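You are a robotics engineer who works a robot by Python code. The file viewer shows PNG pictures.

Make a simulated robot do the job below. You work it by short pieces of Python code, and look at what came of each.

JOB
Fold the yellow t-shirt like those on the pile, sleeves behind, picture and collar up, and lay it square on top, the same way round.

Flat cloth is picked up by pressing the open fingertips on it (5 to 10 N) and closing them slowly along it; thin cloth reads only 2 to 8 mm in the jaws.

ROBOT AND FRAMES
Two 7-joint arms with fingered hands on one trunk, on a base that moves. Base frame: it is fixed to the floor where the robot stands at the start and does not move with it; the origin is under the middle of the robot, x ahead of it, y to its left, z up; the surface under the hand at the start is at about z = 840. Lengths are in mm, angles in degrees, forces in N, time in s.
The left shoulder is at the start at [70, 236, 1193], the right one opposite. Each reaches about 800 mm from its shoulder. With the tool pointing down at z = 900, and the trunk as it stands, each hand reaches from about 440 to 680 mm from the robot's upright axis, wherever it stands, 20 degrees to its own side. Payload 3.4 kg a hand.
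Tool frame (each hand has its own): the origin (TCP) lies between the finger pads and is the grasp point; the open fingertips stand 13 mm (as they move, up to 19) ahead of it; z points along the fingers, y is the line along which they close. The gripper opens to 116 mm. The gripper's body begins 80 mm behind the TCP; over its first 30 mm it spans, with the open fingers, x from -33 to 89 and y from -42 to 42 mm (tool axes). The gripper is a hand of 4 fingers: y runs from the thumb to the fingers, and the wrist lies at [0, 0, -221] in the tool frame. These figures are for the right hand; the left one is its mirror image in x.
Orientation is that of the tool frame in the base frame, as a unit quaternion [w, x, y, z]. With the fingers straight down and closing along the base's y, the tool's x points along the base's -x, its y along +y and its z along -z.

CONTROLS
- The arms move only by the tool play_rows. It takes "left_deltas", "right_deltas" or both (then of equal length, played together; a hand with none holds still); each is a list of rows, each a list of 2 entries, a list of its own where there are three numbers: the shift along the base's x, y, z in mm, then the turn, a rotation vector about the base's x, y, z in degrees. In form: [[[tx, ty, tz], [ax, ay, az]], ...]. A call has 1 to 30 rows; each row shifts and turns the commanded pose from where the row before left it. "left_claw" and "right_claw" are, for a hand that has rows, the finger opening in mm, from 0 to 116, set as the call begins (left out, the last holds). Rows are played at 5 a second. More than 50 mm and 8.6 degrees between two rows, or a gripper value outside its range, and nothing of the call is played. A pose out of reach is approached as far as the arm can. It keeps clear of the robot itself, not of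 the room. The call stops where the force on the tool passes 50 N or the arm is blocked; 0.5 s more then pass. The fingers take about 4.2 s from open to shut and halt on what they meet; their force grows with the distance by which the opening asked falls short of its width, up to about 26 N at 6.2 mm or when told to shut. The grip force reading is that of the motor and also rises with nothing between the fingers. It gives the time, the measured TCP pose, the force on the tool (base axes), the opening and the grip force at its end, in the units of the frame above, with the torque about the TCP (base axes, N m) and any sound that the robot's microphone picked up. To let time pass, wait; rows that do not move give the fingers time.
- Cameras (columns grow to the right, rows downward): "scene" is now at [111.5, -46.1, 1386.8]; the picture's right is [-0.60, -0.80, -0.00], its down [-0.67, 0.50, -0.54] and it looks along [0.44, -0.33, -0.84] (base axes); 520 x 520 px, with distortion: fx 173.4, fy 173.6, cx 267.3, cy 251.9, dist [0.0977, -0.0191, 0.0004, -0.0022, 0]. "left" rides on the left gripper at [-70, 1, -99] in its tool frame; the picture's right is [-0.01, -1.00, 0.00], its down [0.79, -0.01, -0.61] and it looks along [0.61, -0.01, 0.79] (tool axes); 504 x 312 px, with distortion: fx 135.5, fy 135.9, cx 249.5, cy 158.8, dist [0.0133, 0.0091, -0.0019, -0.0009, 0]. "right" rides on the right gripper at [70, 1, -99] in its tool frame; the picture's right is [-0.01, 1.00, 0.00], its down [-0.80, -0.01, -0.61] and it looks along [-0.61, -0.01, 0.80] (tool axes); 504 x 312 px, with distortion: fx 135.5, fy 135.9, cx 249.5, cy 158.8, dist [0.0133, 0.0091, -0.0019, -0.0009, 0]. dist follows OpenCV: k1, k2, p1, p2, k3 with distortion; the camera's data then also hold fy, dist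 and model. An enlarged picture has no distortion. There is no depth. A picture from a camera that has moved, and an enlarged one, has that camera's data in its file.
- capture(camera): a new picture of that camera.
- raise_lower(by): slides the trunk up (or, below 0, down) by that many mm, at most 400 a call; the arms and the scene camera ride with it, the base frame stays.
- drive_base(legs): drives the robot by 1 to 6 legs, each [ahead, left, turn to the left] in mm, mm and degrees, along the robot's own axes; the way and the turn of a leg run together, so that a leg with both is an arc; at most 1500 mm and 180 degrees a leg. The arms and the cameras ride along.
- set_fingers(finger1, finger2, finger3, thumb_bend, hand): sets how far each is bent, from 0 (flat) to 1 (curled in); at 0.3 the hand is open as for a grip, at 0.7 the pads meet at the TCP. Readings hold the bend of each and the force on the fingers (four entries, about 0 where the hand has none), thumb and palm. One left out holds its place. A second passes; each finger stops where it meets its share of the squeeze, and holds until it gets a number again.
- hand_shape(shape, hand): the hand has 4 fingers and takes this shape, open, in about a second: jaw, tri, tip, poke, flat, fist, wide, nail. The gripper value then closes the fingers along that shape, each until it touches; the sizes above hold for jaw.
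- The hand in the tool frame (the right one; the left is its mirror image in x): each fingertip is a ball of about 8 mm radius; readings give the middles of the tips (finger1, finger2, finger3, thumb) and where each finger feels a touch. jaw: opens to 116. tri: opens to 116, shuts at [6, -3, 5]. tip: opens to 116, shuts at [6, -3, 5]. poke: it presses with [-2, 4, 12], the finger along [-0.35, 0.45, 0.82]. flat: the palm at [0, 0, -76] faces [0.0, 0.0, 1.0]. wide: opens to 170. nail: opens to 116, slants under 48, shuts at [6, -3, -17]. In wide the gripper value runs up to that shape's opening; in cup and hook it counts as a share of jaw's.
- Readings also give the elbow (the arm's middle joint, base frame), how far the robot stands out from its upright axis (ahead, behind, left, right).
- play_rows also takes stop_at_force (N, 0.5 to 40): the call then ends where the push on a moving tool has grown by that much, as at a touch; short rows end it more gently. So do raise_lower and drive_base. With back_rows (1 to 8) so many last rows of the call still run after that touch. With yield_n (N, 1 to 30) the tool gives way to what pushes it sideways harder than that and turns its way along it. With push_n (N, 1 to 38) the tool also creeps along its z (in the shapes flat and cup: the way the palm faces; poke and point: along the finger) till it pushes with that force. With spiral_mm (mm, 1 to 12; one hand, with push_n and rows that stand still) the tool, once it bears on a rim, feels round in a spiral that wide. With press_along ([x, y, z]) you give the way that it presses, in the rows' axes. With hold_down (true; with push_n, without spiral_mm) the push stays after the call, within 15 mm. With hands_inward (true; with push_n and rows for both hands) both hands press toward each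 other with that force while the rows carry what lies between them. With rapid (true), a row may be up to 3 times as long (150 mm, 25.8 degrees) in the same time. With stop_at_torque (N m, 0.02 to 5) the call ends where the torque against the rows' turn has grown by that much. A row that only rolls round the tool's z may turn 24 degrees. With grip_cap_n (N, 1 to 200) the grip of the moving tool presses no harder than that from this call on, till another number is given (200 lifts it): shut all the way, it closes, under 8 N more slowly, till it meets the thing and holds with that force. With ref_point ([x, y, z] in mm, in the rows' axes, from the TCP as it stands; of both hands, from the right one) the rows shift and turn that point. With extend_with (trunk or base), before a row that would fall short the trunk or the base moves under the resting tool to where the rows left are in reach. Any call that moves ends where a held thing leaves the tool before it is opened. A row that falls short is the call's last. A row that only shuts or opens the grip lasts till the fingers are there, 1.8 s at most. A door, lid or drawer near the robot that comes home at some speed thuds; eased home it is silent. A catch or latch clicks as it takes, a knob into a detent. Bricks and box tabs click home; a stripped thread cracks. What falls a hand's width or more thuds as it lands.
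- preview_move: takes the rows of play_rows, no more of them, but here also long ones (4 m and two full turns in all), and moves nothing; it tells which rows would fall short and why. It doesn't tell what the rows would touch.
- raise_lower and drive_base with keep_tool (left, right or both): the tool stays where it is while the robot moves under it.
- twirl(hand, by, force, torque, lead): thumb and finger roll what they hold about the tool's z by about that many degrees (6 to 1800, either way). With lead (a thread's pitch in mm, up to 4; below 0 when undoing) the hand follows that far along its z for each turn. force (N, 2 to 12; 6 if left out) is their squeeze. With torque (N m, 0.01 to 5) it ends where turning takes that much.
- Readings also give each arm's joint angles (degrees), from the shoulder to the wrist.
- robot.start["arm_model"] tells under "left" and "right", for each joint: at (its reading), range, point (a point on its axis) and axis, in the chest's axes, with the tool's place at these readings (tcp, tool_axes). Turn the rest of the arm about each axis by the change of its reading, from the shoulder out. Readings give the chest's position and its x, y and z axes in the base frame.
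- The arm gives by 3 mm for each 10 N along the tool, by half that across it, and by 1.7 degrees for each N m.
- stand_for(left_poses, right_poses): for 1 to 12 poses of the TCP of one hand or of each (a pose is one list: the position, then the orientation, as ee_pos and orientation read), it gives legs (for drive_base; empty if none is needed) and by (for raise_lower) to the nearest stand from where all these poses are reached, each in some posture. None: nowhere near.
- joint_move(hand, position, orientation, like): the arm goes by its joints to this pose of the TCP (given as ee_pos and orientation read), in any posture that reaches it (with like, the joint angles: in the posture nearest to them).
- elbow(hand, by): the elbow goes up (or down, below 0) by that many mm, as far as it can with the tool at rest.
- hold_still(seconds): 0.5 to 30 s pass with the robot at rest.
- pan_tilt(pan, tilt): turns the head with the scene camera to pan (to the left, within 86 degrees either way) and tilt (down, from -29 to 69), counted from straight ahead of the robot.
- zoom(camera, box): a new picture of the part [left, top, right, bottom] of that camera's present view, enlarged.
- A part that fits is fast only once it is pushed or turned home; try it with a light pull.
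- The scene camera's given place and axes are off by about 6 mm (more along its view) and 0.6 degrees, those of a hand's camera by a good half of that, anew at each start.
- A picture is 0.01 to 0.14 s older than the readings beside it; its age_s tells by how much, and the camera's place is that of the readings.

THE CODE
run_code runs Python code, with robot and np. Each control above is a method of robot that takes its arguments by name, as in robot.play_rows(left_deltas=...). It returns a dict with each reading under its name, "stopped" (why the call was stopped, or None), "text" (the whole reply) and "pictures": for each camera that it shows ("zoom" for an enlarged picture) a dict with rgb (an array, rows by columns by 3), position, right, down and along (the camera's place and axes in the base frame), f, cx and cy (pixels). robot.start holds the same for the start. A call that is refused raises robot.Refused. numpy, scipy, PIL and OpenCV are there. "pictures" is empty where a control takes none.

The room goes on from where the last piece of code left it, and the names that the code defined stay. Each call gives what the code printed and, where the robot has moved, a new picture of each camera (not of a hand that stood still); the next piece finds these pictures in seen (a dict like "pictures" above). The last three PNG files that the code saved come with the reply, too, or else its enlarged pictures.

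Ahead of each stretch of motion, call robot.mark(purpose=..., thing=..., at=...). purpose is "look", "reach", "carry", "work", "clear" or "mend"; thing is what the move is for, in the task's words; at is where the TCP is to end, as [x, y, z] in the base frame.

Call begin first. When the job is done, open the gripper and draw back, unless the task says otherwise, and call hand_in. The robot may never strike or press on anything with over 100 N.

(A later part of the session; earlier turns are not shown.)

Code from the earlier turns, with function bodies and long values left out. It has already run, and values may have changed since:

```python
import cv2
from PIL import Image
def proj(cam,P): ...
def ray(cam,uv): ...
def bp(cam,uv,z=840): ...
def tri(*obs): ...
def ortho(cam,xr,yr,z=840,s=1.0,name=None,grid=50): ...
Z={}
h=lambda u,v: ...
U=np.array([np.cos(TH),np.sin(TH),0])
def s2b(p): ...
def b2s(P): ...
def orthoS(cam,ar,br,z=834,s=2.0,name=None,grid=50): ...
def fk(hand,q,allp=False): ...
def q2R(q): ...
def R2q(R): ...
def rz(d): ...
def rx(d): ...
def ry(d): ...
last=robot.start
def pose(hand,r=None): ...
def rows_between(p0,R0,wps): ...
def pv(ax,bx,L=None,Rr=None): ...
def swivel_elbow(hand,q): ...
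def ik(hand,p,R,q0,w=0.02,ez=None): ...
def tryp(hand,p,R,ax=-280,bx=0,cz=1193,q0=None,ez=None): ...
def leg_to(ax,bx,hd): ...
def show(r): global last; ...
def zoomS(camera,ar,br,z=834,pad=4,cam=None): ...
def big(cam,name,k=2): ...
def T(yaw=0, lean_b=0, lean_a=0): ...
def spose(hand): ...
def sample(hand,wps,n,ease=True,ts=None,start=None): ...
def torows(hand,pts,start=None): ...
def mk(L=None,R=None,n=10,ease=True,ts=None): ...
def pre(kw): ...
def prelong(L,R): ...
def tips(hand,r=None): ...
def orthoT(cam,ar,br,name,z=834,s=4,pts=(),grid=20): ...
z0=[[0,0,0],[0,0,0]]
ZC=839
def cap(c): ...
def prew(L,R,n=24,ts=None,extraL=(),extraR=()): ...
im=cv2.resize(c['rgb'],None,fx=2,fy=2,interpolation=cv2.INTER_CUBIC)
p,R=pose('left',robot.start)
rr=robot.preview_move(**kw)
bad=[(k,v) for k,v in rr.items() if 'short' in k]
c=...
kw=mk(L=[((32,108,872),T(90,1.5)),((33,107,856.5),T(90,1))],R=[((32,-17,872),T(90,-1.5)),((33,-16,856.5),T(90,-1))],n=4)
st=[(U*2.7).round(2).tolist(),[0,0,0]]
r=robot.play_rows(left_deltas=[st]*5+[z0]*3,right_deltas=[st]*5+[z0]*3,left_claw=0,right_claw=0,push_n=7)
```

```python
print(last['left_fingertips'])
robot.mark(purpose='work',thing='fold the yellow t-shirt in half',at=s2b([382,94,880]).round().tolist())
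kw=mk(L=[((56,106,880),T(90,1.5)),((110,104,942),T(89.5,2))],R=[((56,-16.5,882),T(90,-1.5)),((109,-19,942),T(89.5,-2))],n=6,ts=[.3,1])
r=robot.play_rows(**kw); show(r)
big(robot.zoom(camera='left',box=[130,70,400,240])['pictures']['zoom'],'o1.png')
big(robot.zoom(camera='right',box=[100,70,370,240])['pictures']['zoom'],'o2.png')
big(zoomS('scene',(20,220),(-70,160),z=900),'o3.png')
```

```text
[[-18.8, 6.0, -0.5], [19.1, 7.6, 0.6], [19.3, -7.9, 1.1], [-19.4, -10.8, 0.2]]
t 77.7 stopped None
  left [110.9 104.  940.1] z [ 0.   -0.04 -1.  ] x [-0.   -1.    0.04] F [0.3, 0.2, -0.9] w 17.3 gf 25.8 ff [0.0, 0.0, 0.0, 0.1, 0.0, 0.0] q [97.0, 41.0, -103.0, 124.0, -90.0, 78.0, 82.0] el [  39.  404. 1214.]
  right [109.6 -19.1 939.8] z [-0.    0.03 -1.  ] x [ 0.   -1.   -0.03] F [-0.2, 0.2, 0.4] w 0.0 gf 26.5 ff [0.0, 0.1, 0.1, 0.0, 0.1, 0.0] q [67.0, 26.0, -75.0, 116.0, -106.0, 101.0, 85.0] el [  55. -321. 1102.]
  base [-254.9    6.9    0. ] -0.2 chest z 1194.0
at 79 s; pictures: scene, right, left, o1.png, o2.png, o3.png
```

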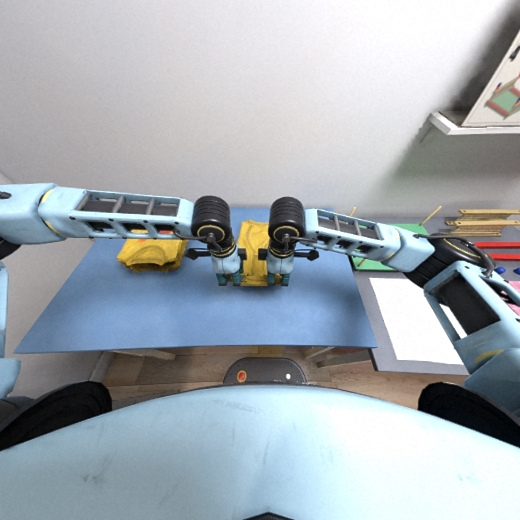

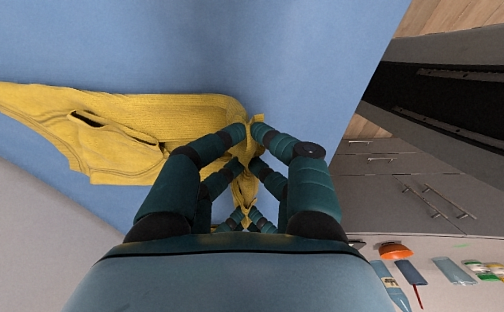

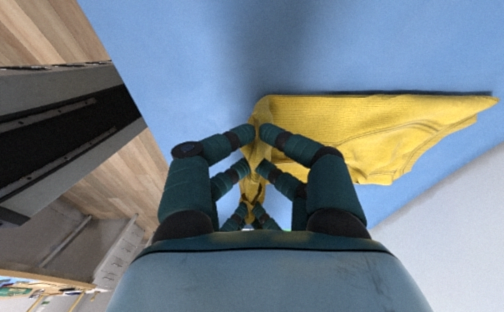

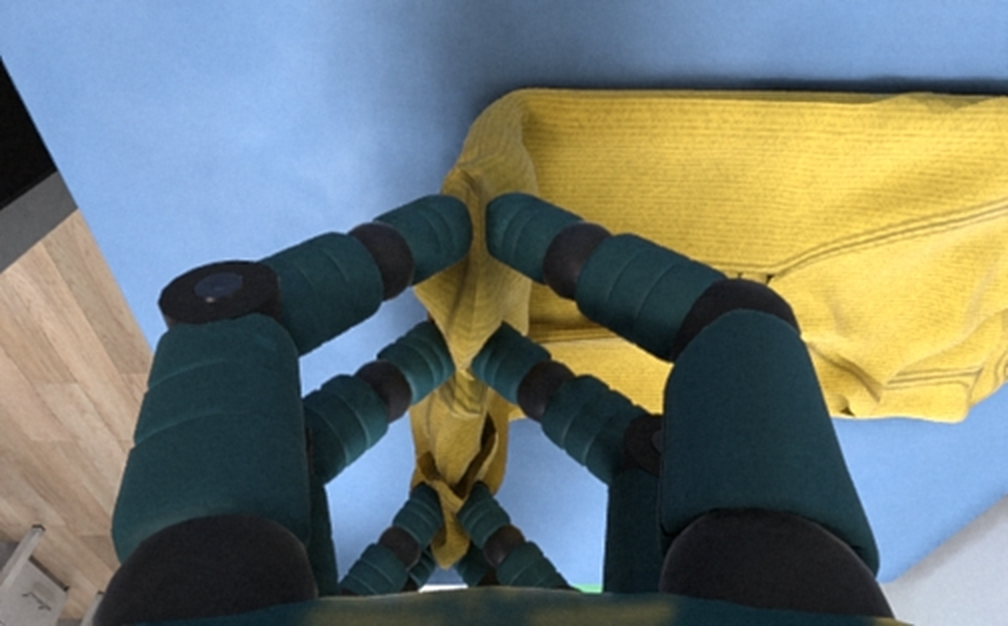

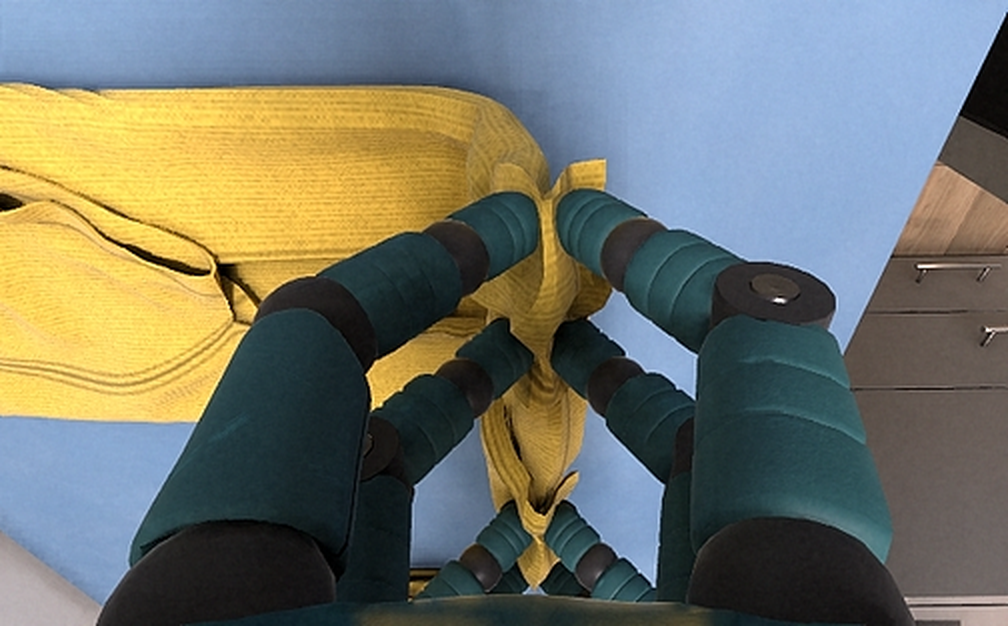

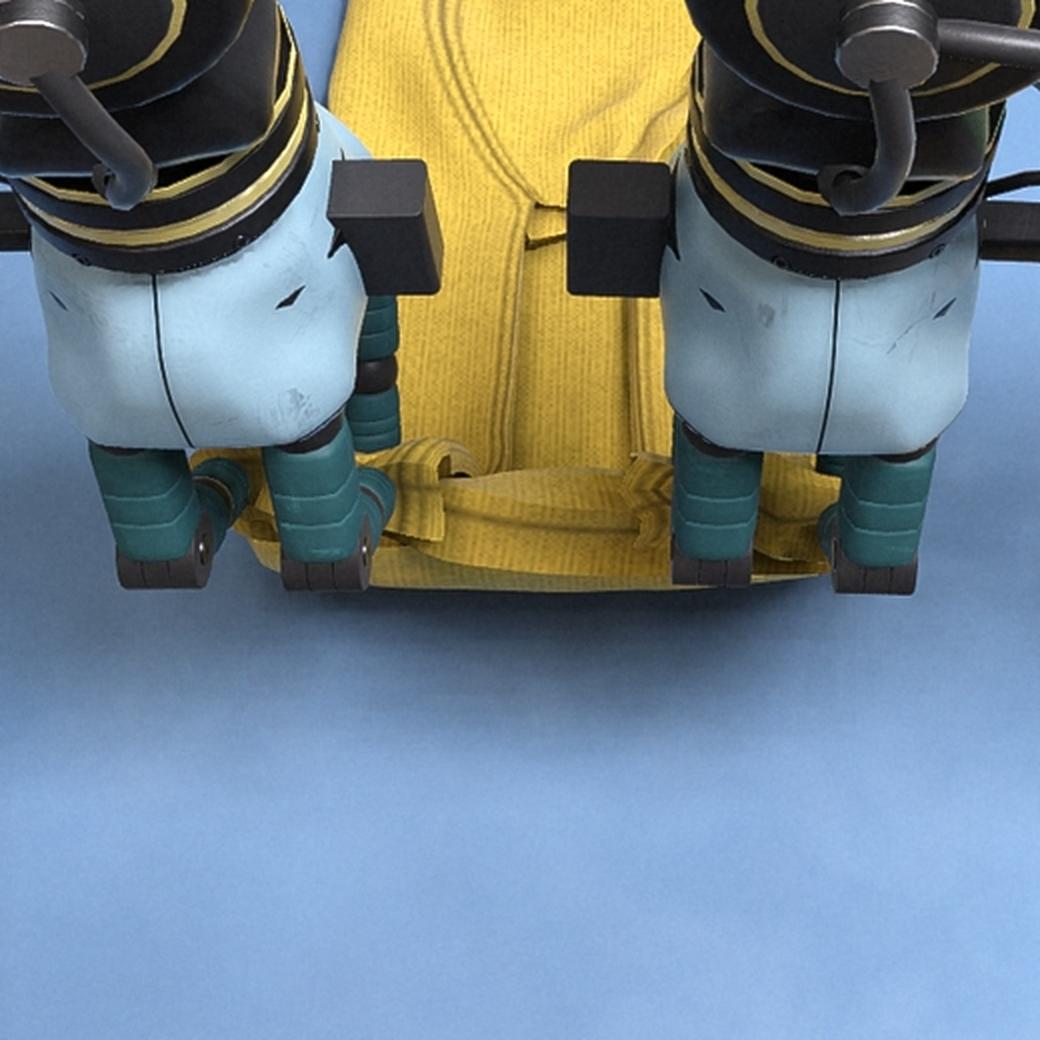

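```python
kw=mk(L=[((214,100,1008),T(88,2,-2)),((315,96,955),T(87,2,-6)),((380,94,880),T(86.5,2,-10))],R=[((210,-23,1008),T(88,-2,-2)),((309,-27,955),T(87,-2,-6)),((373,-29,884),T(86.5,-2,-11))],n=16,ts=[.34,.68,1])
rr=robot.preview_move(**kw); bad=[(k,v) for k,v in rr.items() if 'short' in k]; print(bad)
if not bad:
    r=robot.play_rows(**kw); show(r)
    c=zoomS('scene',(150,480),(-120,200),z=ZC); orthoS(c,(150,480),(-120,200),z=ZC+12,s=3,name='o1.png')
    big(robot.zoom(camera='left',box=[40,40,420,260])['pictures']['zoom'],'o2.png')
    big(robot.zoom(camera='right',box=[80,40,460,260])['pictures']['zoom'],'o3.png')
```

```text
[]
t 83.0 stopped None
  left [380.3  93.9 879.3] z [ 0.17 -0.03 -0.98] x [-0.07 -1.    0.02] F [-0.5, -0.2, 0.0] w 17.2 gf 26.4 ff [0.0, 0.0, 0.0, 0.0, 0.0, 0.0] q [84.0, 10.0, -100.0, 48.0, -92.0, 69.0, 36.0] el [  88.  265. 1162.]
  right [373.6 -29.2 884. ] z [ 0.19  0.03 -0.98] x [-0.06 -1.   -0.04] F [0.6, 1.0, 0.5] w 0.0 gf 26.0 ff [0.1, 0.0, 0.0, 0.0, 0.0, 0.0] q [77.0, 4.0, -83.0, 46.0, -110.0, 76.0, 46.0] el [  82. -216. 1135.]
  base [-254.9    6.9    0. ] -0.2 chest z 1193.8
at 85 s; pictures: scene, right, left, o1.png, o2.png, o3.png
```

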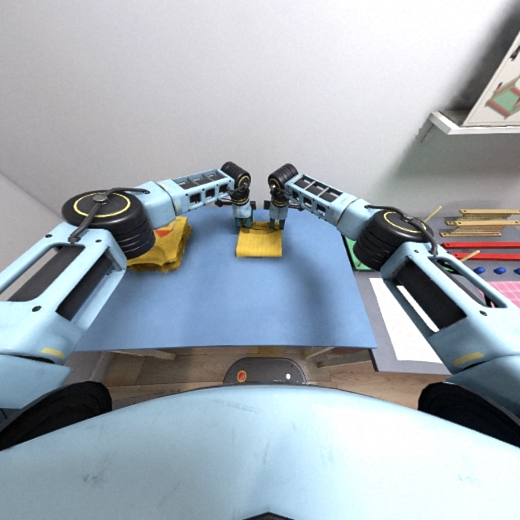

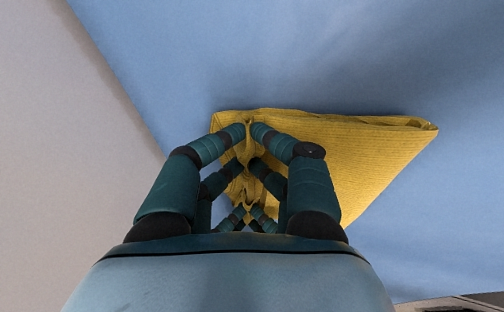

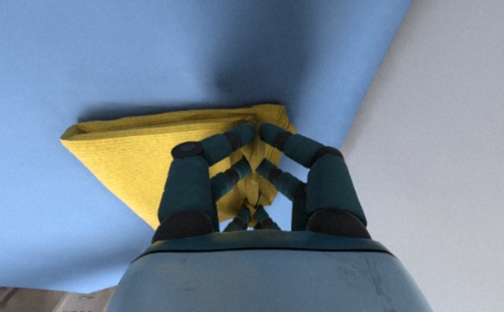

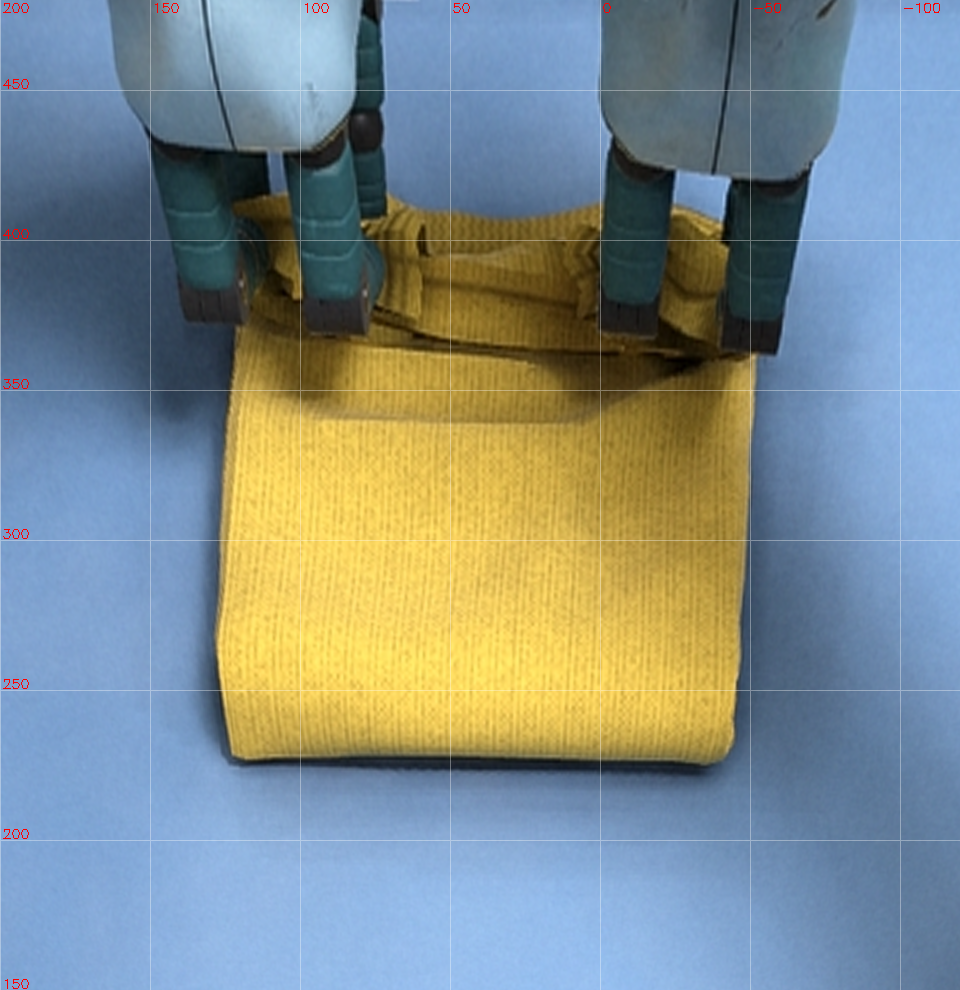

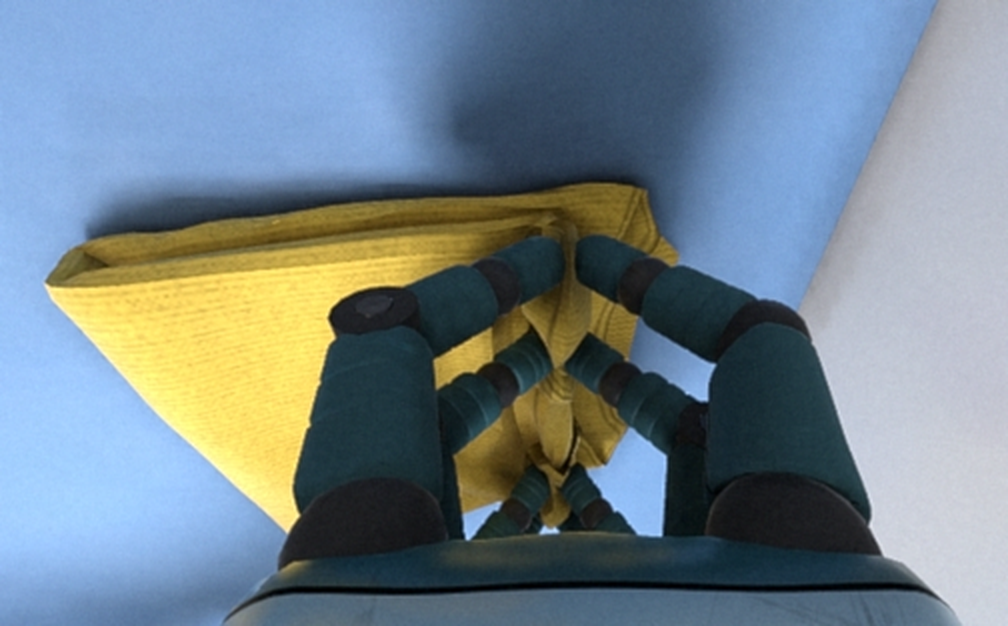

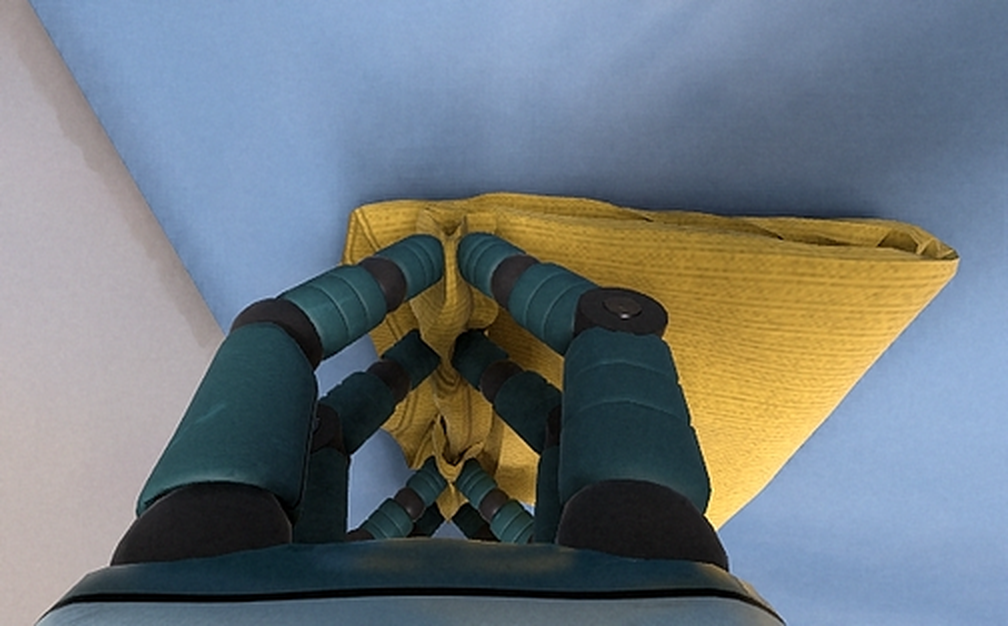

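```python
cl=robot.zoom(camera='left',box=[40,40,420,260])['pictures']['zoom']
cr=robot.zoom(camera='right',box=[80,40,460,260])['pictures']['zoom']
cs=zoomS('scene',(200,460),(-80,150),z=850); big(cs,'o1.png')
for z in (840,846,852,858,864):
    print(z,'Lfold',b2s(bp(cl,[h(46,284),h(75,247)],z)).round()[:,:2].tolist(),'Lsh',b2s(bp(cl,[h(648,188)],z)).round()[:,:2].tolist(),'Rfold',b2s(bp(cr,[h(958,258),h(925,228)],z)).round()[:,:2].tolist(),'Rsh',b2s(bp(cr,[h(352,208)],z)).round()[:,:2].tolist())
# pile: triangulate from the two scene views and right camera
p2=Z['pile2']
print('pile collarL',b2s(tri((p2,h(303,712)),(Z['p1'],h(322,630)),(Z['p2'],h(803,342)))[0]).round())
print('pile collarR',b2s(tri((p2,h(609,713)),(Z['p2'],h(475,243)))[0]).round())
print('pile shR',b2s(tri((p2,h(740,638)),(Z['p2'],h(263,305)))[0]).round())
for z in (880,885,890,895): print(z,b2s(bp(p2,[h(303,712),h(609,713),h(208,635),h(740,638),h(420,243),h(861,250),h(640,229)],z)).round()[:,:2].tolist())
```

```text
840 Lfold [[219.0, 110.0], [236.0, 121.0]] Lsh [[426.0, 118.0]] Rfold [[217.0, -32.0], [232.0, -42.0]] Rsh [[424.0, -48.0]]
846 Lfold [[225.0, 112.0], [241.0, 123.0]] Lsh [[424.0, 120.0]] Rfold [[223.0, -35.0], [237.0, -45.0]] Rsh [[421.0, -51.0]]
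852 Lfold [[232.0, 115.0], [247.0, 125.0]] Lsh [[421.0, 122.0]] Rfold [[229.0, -38.0], [242.0, -47.0]] Rsh [[417.0, -53.0]]
858 Lfold [[238.0, 117.0], [253.0, 127.0]] Lsh [[418.0, 124.0]] Rfold [[234.0, -41.0], [247.0, -50.0]] Rsh [[414.0, -55.0]]
864 Lfold [[245.0, 120.0], [259.0, 129.0]] Lsh [[416.0, 127.0]] Rfold [[240.0, -44.0], [252.0, -52.0]] Rsh [[411.0, -58.0]]
pile collarL [180. 460. 878.]
pile collarR [181. 362. 874.]
pile shR [209. 323. 879.]
880 [[178.0, 461.0], [177.0, 357.0], [209.0, 507.0], [207.0, 322.0], [400.0, 510.0], [396.0, 328.0], [408.0, 422.0]]
885 [[175.0, 456.0], [174.0, 354.0], [205.0, 502.0], [203.0, 319.0], [395.0, 505.0], [390.0, 325.0], [403.0, 418.0]]
890 [[172.0, 452.0], [171.0, 350.0], [202.0, 497.0], [200.0, 316.0], [390.0, 500.0], [385.0, 322.0], [398.0, 414.0]]
895 [[169.0, 447.0], [168.0, 347.0], [199.0, 492.0], [197.0, 313.0], [385.0, 495.0], [380.0, 319.0], [392.0, 410.0]]
at 88 s; pictures: o1.png
```

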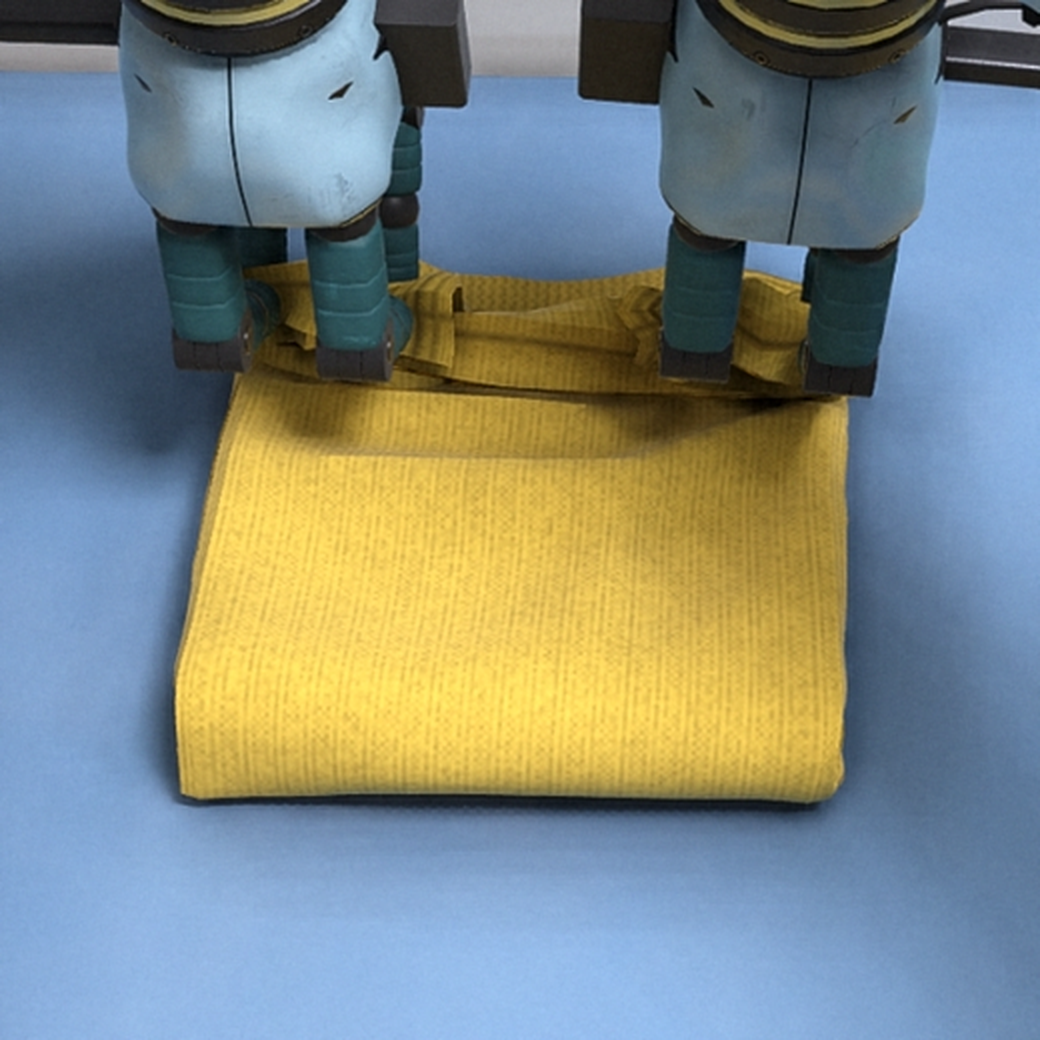

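```python
robot.mark(purpose='clear',thing='hem of the yellow t-shirt',at=s2b([412,92,885]).round().tolist())
kw=mk(L=[((377,94,877),T(86.5,2,-10)),((388,93.5,877),T(86.5,2,-12)),((420,92,880),T(86.5,2,-20))],R=[((370,-29,880),T(86.5,-2,-11)),((381,-29.5,879),T(86.5,-2,-13)),((413,-31,880),T(86.5,-2,-21))],n=10,ts=[.3,.6,1],ease=False)
rr=robot.preview_move(**kw); bad=[(k,v) for k,v in rr.items() if 'short' in k]; print(bad)
if not bad:
    r=robot.play_rows(**kw,left_claw=36,right_claw=36); show(r)
    big(zoomS('scene',(200,470),(-80,150),z=850),'o1.png')
    big(robot.zoom(camera='left',box=[20,40,420,260])['pictures']['zoom'],'o2.png')
    big(robot.zoom(camera='right',box=[80,40,480,260])['pictures']['zoom'],'o3.png')
```

```text
[]
t 90.9 stopped None
  left [419.3  91.7 880.4] z [ 0.34 -0.03 -0.94] x [-0.07 -1.    0.01] F [0.4, 0.0, -0.6] w 36.1 gf 0.0 ff [0.0, 0.1, 0.1, 0.0, 0.0, 0.0] q [84.0, 8.0, -102.0, 46.0, -98.0, 60.0, 38.0] el [  88.  257. 1159.]
  right [413.1 -30.7 880.3] z [ 0.36  0.04 -0.93] x [-0.05 -1.   -0.06] F [0.0, 0.3, -0.5] w 37.2 gf 0.0 ff [0.0, 0.0, 0.0, 0.1, 0.0, 0.0] q [76.0, 2.0, -85.0, 42.0, -115.0, 66.0, 47.0] el [  81. -210. 1132.]
  base [-254.9    6.9    0. ] -0.2 chest z 1193.8
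at 91 s; pictures: scene, right, left, o1.png, o2.png, o3.png
```

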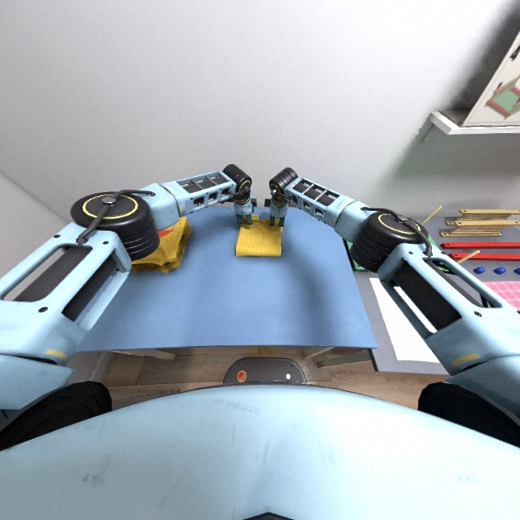

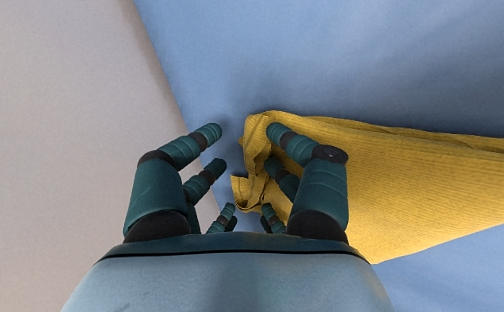

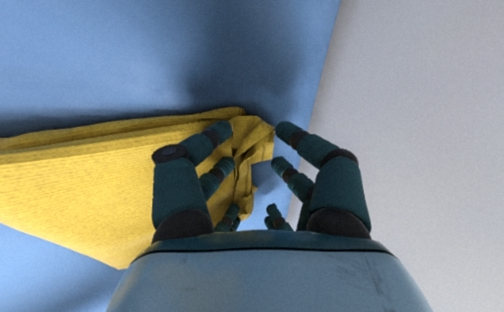

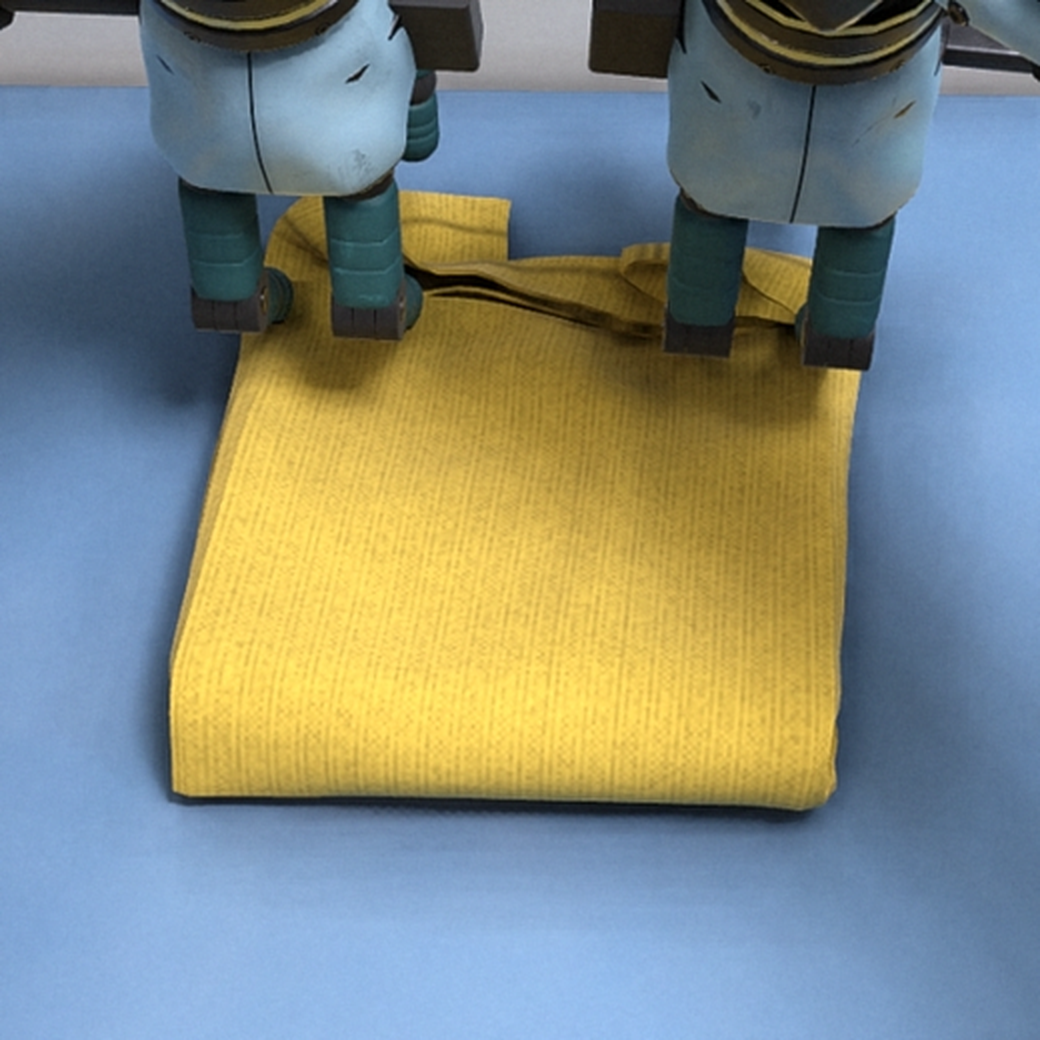

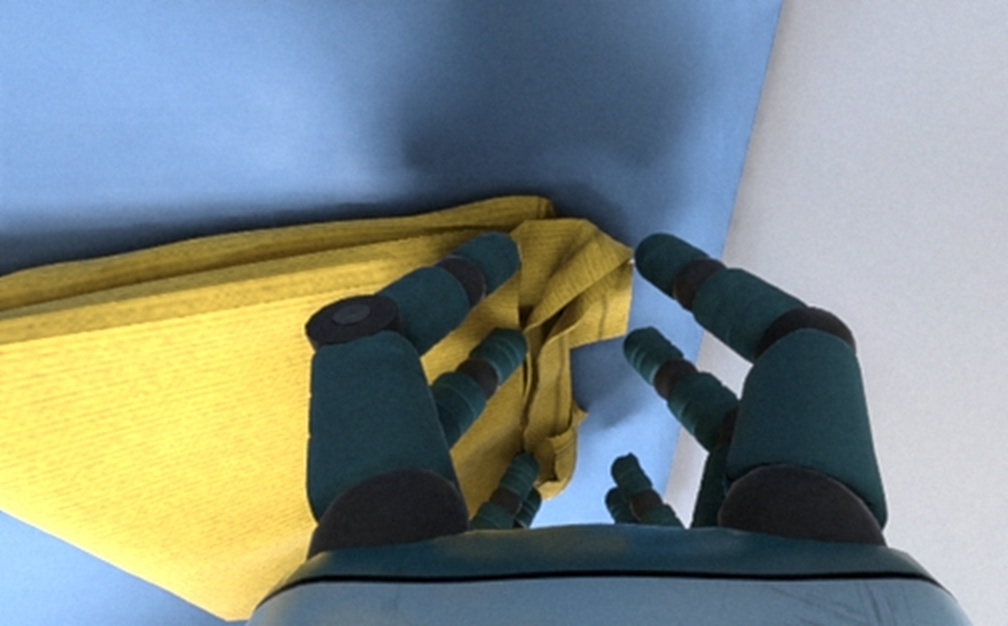

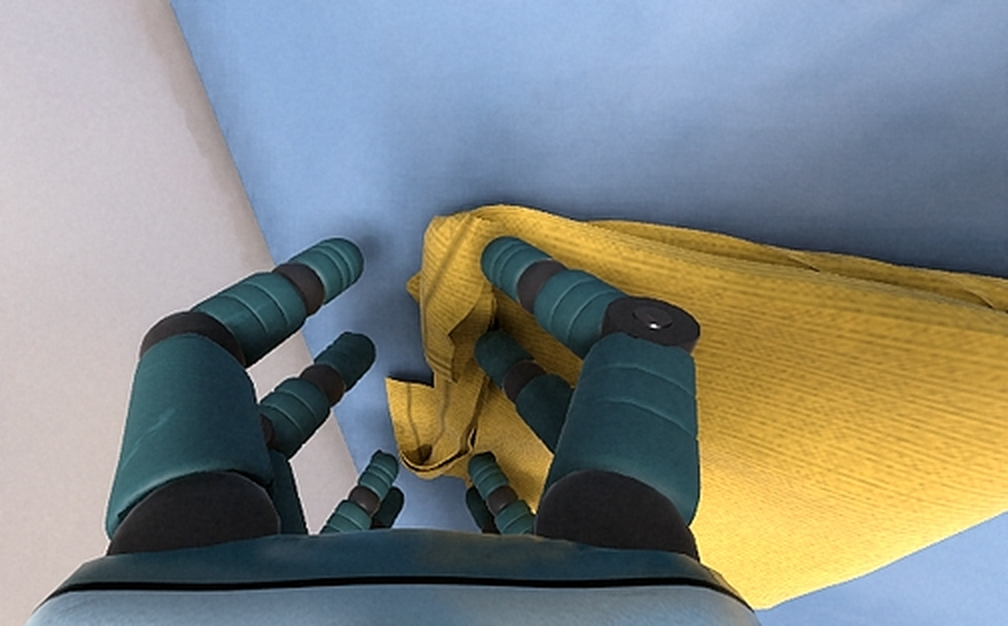

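```python
cl=robot.zoom(camera='left',box=[20,40,420,260])['pictures']['zoom']
cr=robot.zoom(camera='right',box=[80,40,480,260])['pictures']['zoom']
cs=zoomS('scene',(200,470),(-80,150),z=850)
P,e=tri((cl,h(626,336)),(cr,h(386,378))); print('flap corner',b2s(P).round(),e)
P,e=tri((cl,h(626,336)),(cr,h(386,378)),(cs,h(511,199))); print('flap corner',b2s(P).round(),e, b2s(bp(cs,[h(511,199)],P[2])).round())
P,e=tri((cl,h(588,412)),(cr,h(406,287))); print('collar R tip',b2s(P).round(),e)
print('Lsh',b2s(bp(cl,[h(550,197)],843)).round())
print('fold',b2s(bp(cs,[h(175,793),h(500,799),h(815,808)],851)).round())
big(robot.zoom(camera='left',box=[205,105,295,225])['pictures']['zoom'],'o1.png')
big(robot.zoom(camera='right',box=[210,100,300,220])['pictures']['zoom'],'o2.png')
big(zoomS('scene',(360,480),(-60,130),z=855),'o3.png')
```

```text
flap corner [463.  45. 848.] [1.1, 1.1]
flap corner [461.  45. 845.] [1.7, 3.8, 5.3] [[453.  45. 845.]]
collar R tip [444. -15. 841.] [1.6, 1.6]
Lsh [[429. 120. 843.]]
fold [[233. 124. 851.]
 [231.  42. 851.]
 [228. -37. 851.]]
at 91 s; pictures: o1.png, o2.png, o3.png
```

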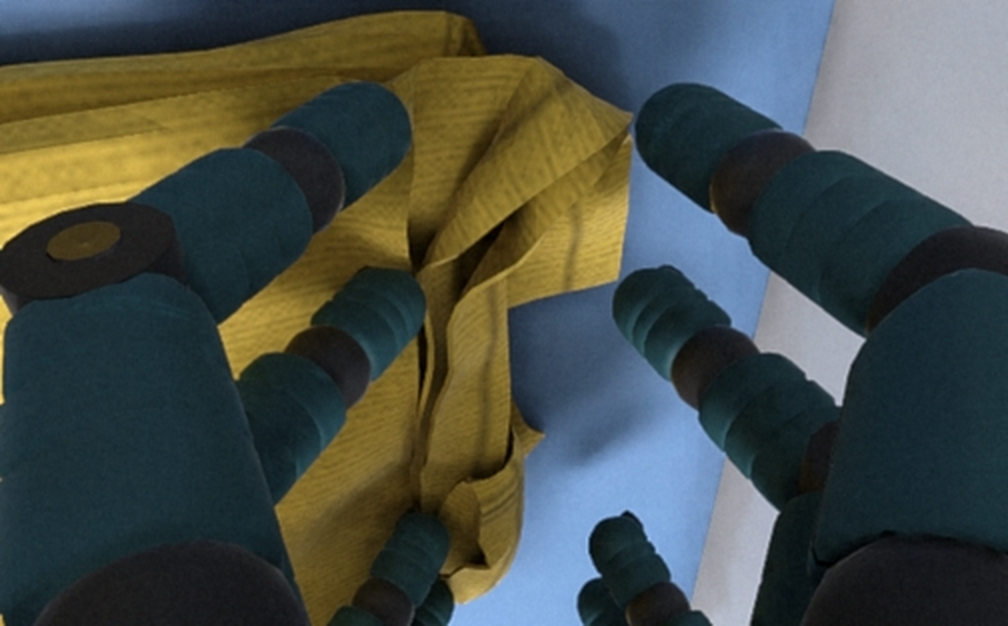

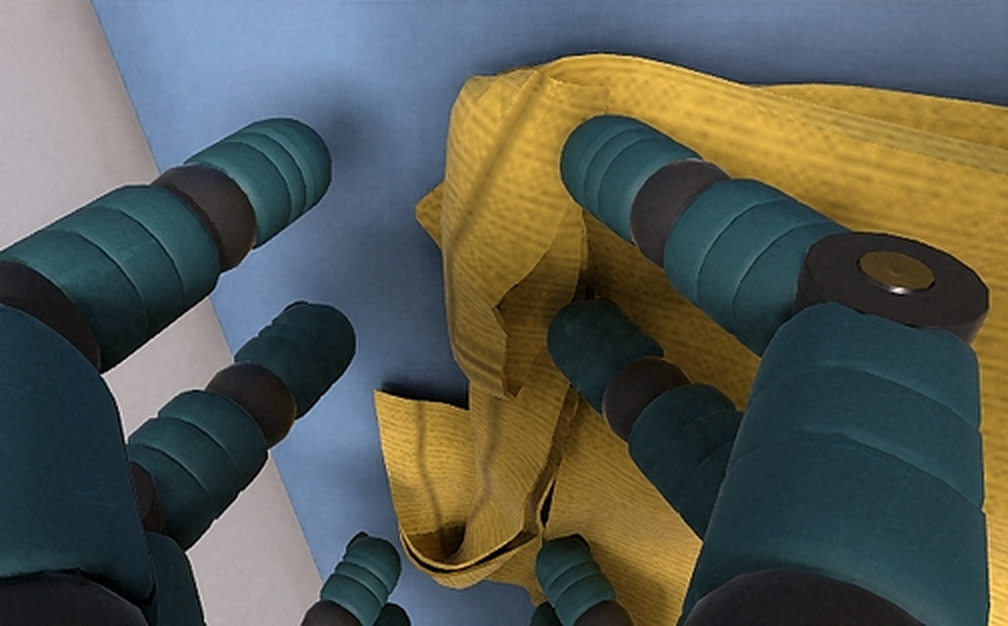

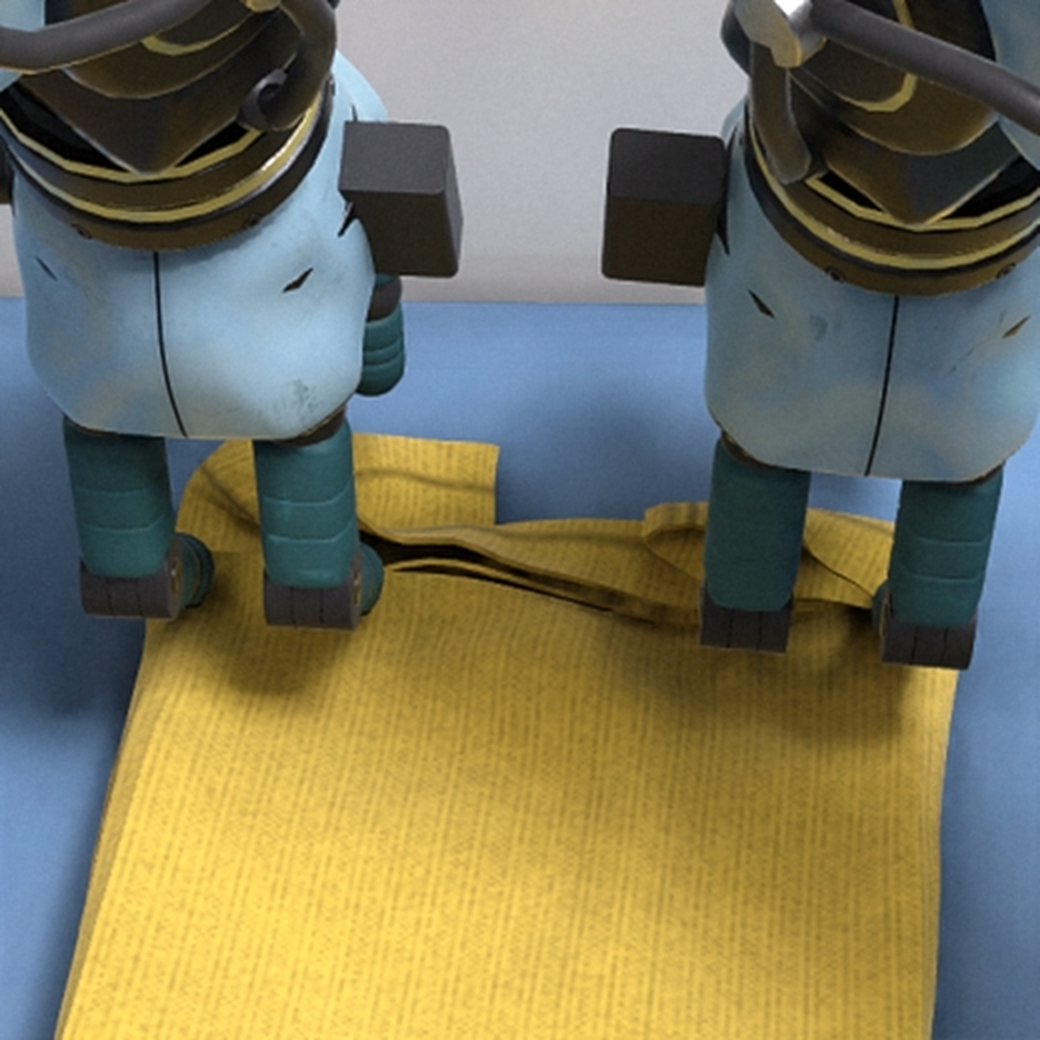

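```python
robot.mark(purpose='reach',thing='fold edge of the yellow t-shirt',at=s2b([256,101,862]).round().tolist())
kw=mk(L=[((416,92,903),T(86.5,2,-19)),((340,97,920),T(87,2,-16)),((254,101,897),T(88,2,-13))],R=[((410,-31,905),T(86.5,-2,-20)),((335,-24,920),T(87,-2,-16)),((250,-18,897),T(88,-2,-13))],n=10,ts=[.17,.55,1])
r=robot.play_rows(**kw,left_claw=40,right_claw=40); show(r)
cl=robot.zoom(camera='left',box=[170,60,450,240])['pictures']['zoom']; big(cl,'o1.png')
cr=robot.zoom(camera='right',box=[50,60,330,240])['pictures']['zoom']; big(cr,'o2.png')
cs=zoomS('scene',(200,480),(-80,150),z=850); big(cs,'o3.png')
```

```text
t 93.9 stopped None
  left [253.9 101.8 897.2] z [ 0.23 -0.03 -0.97] x [-0.04 -1.    0.02] F [0.1, -1.0, 0.0] w 39.6 gf 0.0 ff [0.1, 0.0, 0.0, 0.1, 0.0, 0.1] q [93.0, 32.0, -107.0, 100.0, -103.0, 68.0, 70.0] el [  62.  367. 1198.]
  right [249.5 -18.6 896.6] z [ 0.23  0.04 -0.97] x [-0.02 -1.   -0.04] F [1.0, 0.0, 0.1] w 40.6 gf 0.1 ff [0.1, 0.0, 0.0, 0.1, 0.0, 0.0] q [75.0, 22.0, -86.0, 93.0, -116.0, 82.0, 73.0] el [  69. -304. 1127.]
  base [-254.9    6.9    0. ] -0.2 chest z 1193.2
at 94 s; pictures: scene, right, left, o1.png, o2.png, o3.png
```

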